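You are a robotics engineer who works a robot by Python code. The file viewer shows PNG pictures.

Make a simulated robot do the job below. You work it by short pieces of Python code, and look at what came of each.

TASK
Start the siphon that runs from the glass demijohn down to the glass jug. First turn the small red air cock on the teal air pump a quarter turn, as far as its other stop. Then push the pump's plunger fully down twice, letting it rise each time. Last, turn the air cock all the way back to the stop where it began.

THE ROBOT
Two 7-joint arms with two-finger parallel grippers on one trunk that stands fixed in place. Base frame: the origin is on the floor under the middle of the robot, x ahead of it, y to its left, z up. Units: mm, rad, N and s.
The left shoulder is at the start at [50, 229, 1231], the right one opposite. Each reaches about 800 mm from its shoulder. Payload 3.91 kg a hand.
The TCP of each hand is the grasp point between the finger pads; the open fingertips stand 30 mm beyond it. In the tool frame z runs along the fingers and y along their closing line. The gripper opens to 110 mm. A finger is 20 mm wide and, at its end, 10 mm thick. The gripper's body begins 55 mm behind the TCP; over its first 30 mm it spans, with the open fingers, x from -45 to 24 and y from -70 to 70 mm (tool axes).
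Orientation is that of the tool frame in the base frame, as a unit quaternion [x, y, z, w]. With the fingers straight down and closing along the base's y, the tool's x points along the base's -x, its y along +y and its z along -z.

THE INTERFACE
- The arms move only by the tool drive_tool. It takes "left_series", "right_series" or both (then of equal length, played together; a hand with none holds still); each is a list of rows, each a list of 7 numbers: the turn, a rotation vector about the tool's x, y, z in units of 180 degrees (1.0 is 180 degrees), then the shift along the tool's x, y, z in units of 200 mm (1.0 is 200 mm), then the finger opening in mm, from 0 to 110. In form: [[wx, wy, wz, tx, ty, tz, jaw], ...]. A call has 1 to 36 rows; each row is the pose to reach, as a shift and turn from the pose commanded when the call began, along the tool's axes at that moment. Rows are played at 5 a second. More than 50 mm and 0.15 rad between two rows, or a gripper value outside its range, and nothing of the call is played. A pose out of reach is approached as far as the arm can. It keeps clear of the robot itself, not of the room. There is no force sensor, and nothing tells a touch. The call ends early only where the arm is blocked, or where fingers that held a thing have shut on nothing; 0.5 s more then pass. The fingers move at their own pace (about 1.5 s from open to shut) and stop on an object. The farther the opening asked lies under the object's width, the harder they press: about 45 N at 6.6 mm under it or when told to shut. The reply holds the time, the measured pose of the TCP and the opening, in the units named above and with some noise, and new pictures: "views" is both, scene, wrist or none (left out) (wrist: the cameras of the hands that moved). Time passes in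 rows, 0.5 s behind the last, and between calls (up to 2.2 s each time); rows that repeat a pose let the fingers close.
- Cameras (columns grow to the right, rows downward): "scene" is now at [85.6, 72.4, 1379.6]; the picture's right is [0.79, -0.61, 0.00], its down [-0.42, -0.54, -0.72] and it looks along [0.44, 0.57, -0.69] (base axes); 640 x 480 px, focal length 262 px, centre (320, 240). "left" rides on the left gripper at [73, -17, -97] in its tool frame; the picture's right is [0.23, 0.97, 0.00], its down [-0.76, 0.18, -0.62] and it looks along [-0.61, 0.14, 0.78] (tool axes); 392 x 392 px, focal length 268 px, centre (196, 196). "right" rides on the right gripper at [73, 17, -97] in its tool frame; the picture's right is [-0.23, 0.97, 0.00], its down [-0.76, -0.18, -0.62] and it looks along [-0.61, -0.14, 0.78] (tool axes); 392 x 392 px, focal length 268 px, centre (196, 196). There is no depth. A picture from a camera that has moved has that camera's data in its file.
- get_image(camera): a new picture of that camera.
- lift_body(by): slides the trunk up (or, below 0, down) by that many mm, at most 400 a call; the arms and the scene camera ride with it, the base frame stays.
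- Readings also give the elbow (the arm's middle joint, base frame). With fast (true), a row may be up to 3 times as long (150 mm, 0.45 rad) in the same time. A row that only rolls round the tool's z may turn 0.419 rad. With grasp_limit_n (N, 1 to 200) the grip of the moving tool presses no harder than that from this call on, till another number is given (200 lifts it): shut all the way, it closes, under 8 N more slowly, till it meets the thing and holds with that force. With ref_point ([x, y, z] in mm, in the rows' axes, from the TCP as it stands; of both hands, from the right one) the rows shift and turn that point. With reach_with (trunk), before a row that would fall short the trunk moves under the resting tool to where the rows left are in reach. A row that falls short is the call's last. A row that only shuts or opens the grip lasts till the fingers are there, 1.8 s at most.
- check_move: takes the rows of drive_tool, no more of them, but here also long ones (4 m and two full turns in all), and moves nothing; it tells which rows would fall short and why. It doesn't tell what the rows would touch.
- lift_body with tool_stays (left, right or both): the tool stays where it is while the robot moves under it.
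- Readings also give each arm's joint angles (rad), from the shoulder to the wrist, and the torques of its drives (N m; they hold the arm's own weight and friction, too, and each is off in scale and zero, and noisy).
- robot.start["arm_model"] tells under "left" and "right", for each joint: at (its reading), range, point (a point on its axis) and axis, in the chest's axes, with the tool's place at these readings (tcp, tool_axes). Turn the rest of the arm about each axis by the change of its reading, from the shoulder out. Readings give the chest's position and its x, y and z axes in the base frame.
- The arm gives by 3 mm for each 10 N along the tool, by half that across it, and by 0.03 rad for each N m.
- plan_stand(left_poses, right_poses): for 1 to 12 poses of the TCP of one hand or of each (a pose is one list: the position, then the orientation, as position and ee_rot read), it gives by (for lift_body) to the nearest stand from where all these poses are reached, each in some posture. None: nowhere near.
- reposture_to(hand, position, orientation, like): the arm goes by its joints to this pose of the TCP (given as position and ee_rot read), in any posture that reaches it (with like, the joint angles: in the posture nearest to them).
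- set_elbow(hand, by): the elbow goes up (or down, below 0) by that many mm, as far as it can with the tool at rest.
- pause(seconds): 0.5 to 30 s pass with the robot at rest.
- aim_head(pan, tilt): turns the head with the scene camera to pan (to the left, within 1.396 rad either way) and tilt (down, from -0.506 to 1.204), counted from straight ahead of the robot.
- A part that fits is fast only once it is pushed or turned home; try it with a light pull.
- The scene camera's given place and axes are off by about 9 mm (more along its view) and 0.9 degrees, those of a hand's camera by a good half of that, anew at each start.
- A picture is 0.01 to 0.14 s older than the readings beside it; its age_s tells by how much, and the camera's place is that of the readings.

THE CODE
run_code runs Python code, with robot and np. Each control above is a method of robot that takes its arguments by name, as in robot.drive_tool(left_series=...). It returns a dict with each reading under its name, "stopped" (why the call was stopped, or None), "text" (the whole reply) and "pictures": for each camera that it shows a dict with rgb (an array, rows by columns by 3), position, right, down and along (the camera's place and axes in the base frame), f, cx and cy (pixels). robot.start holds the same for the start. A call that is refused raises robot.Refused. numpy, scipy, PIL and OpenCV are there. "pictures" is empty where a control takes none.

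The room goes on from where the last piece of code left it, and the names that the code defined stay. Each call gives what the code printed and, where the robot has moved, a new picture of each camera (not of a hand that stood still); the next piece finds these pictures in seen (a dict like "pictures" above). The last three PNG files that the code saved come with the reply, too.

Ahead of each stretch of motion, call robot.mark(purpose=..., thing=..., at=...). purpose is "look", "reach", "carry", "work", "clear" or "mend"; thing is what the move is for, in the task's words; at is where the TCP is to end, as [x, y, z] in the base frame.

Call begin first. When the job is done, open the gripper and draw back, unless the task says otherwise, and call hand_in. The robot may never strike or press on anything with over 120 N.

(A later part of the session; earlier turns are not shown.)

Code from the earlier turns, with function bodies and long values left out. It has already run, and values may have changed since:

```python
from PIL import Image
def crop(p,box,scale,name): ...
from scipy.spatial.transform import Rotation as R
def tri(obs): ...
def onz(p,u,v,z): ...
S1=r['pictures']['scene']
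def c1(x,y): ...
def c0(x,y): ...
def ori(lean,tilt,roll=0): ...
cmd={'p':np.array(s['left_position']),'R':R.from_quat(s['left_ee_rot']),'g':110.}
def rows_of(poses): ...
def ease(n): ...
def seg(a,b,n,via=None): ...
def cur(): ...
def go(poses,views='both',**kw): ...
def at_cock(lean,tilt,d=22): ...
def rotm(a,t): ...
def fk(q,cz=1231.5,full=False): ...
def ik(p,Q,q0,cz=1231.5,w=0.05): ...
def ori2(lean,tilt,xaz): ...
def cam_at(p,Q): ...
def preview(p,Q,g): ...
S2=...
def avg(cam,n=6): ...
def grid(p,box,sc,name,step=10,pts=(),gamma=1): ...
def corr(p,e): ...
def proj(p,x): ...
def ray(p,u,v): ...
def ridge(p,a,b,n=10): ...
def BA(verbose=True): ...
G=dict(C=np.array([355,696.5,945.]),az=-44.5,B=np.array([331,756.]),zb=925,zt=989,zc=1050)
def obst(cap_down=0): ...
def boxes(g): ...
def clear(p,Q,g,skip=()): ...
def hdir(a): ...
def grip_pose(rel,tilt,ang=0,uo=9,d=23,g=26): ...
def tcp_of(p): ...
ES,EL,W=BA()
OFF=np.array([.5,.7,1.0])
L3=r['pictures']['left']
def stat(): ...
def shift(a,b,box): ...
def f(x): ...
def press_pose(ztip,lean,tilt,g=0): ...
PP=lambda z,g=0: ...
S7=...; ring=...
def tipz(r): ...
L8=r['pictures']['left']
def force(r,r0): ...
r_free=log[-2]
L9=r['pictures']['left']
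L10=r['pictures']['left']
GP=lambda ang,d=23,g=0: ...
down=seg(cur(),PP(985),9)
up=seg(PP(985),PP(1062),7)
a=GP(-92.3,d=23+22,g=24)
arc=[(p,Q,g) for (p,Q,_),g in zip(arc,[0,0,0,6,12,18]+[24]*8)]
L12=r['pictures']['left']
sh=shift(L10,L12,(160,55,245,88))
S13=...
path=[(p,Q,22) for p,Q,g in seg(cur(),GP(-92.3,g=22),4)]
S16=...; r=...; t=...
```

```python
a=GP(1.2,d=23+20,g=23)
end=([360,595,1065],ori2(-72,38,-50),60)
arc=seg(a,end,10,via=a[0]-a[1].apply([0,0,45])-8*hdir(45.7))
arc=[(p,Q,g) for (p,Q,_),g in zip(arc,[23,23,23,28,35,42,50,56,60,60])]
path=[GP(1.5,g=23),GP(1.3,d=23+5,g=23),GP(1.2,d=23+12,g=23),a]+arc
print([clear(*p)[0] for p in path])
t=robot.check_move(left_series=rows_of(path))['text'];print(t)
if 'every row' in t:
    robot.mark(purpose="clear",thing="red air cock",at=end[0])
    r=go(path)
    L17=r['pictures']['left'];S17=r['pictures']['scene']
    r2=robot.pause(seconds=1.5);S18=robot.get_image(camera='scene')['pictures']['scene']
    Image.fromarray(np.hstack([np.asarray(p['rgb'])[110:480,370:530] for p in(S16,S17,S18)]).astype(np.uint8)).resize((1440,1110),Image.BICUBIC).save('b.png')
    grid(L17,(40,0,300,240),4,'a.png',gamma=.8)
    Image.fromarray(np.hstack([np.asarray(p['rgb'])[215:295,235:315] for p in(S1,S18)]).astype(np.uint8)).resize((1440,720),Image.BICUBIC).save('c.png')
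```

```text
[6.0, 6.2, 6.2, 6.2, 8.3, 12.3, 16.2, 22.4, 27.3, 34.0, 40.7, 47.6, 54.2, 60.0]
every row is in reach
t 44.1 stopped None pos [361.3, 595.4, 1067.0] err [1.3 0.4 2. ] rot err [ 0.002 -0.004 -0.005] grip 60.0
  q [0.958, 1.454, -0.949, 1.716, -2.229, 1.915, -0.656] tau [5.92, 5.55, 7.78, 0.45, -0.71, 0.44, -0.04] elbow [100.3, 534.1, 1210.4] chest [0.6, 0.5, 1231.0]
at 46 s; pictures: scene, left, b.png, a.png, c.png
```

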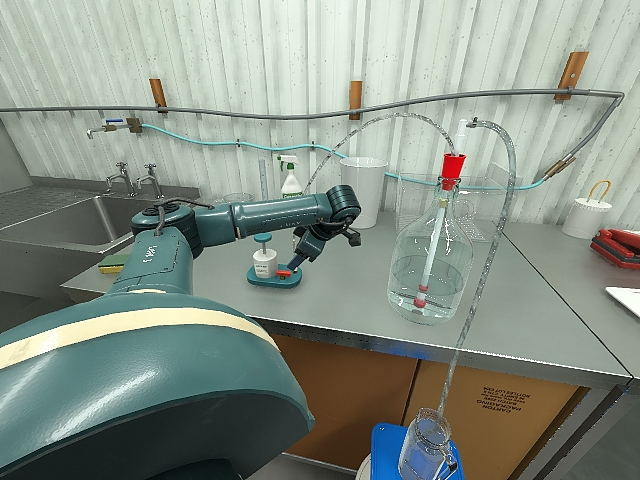

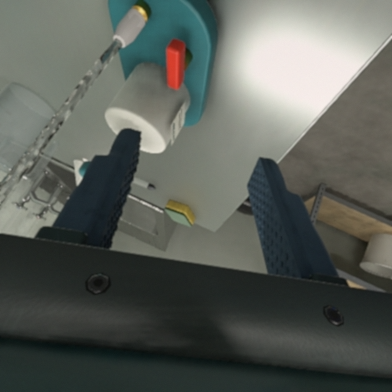

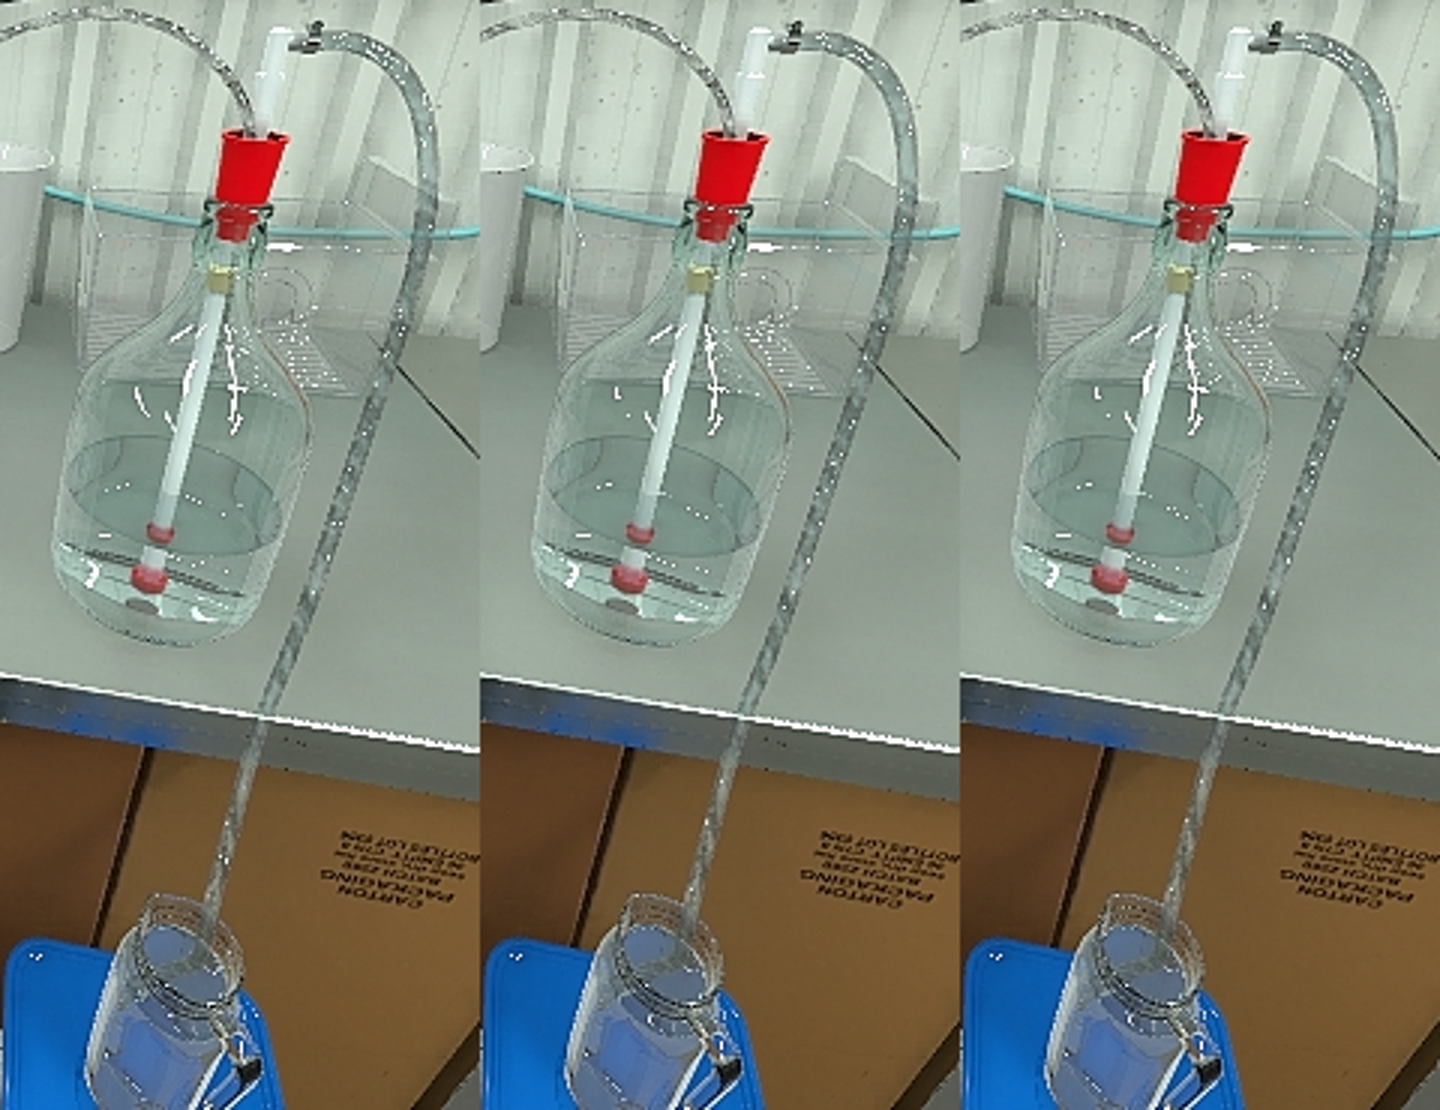

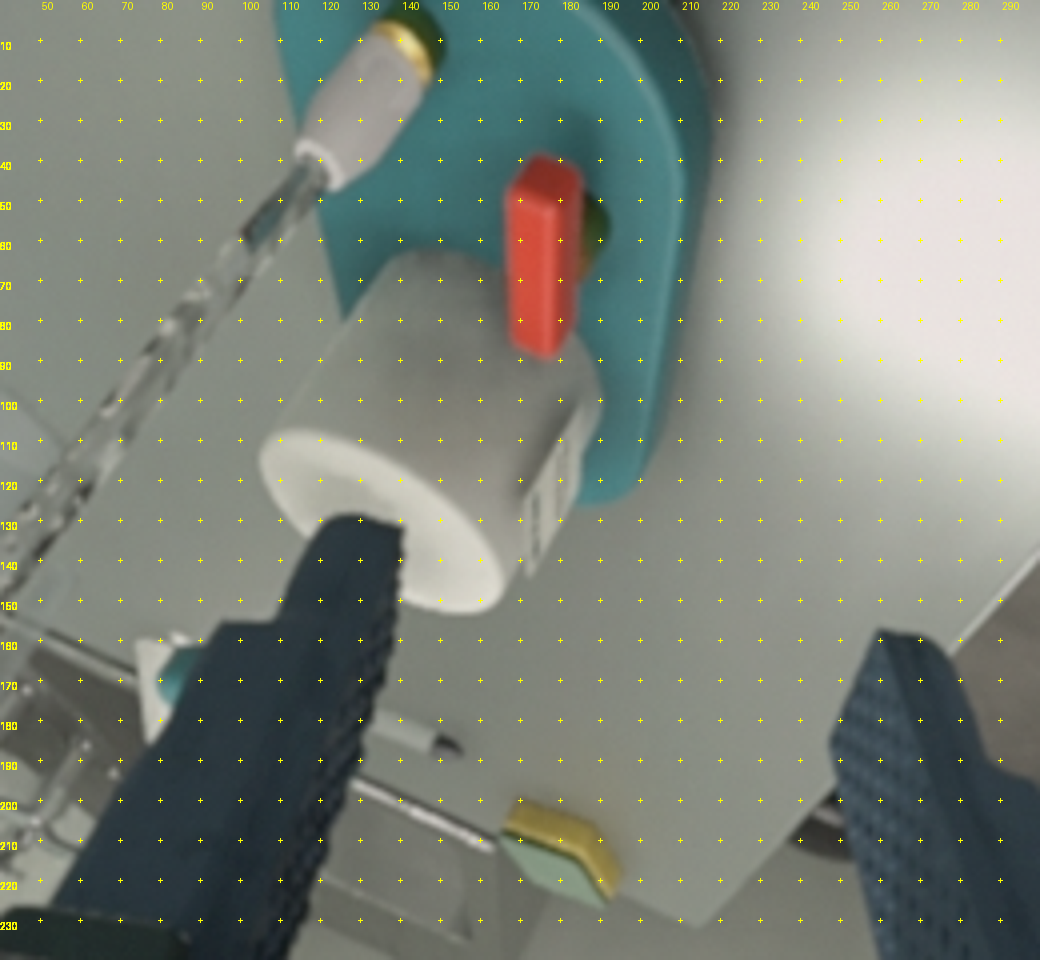

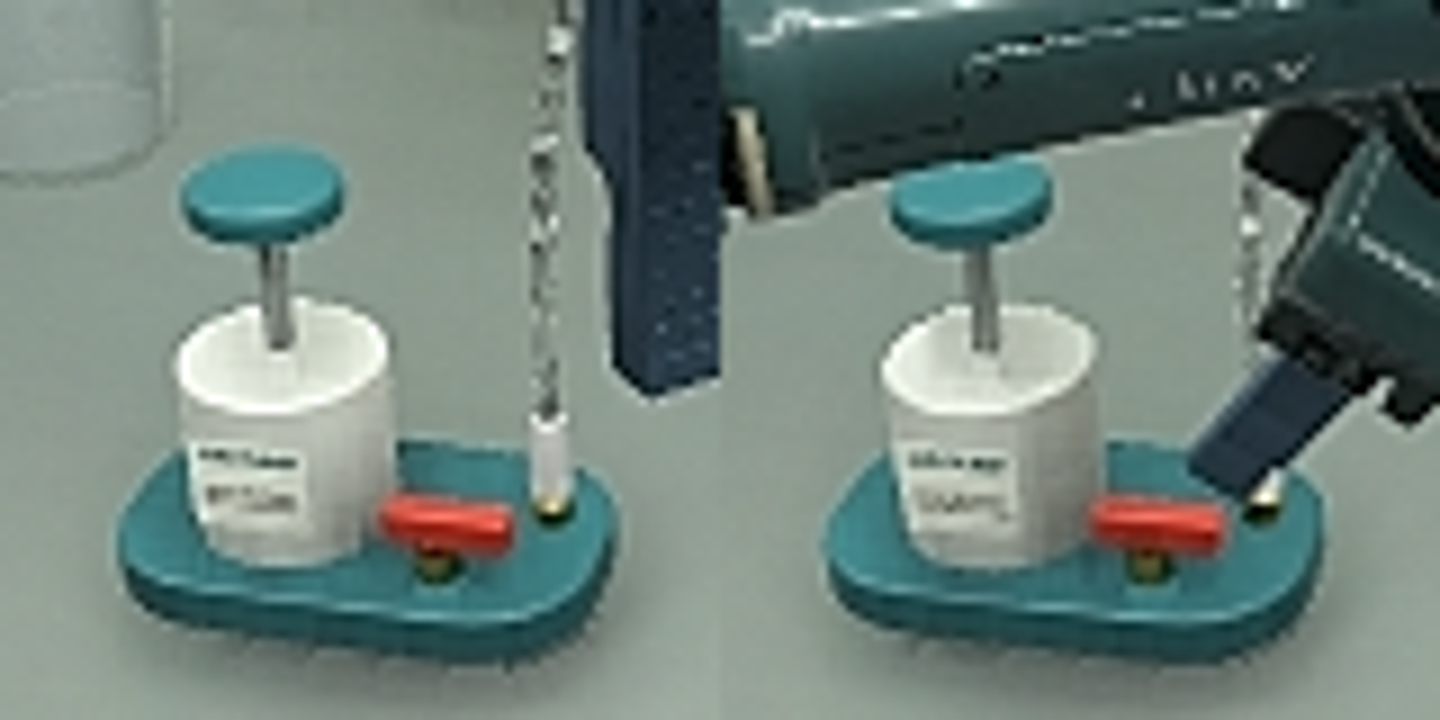

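Request:
hand_in()

```text
Handed in.
```

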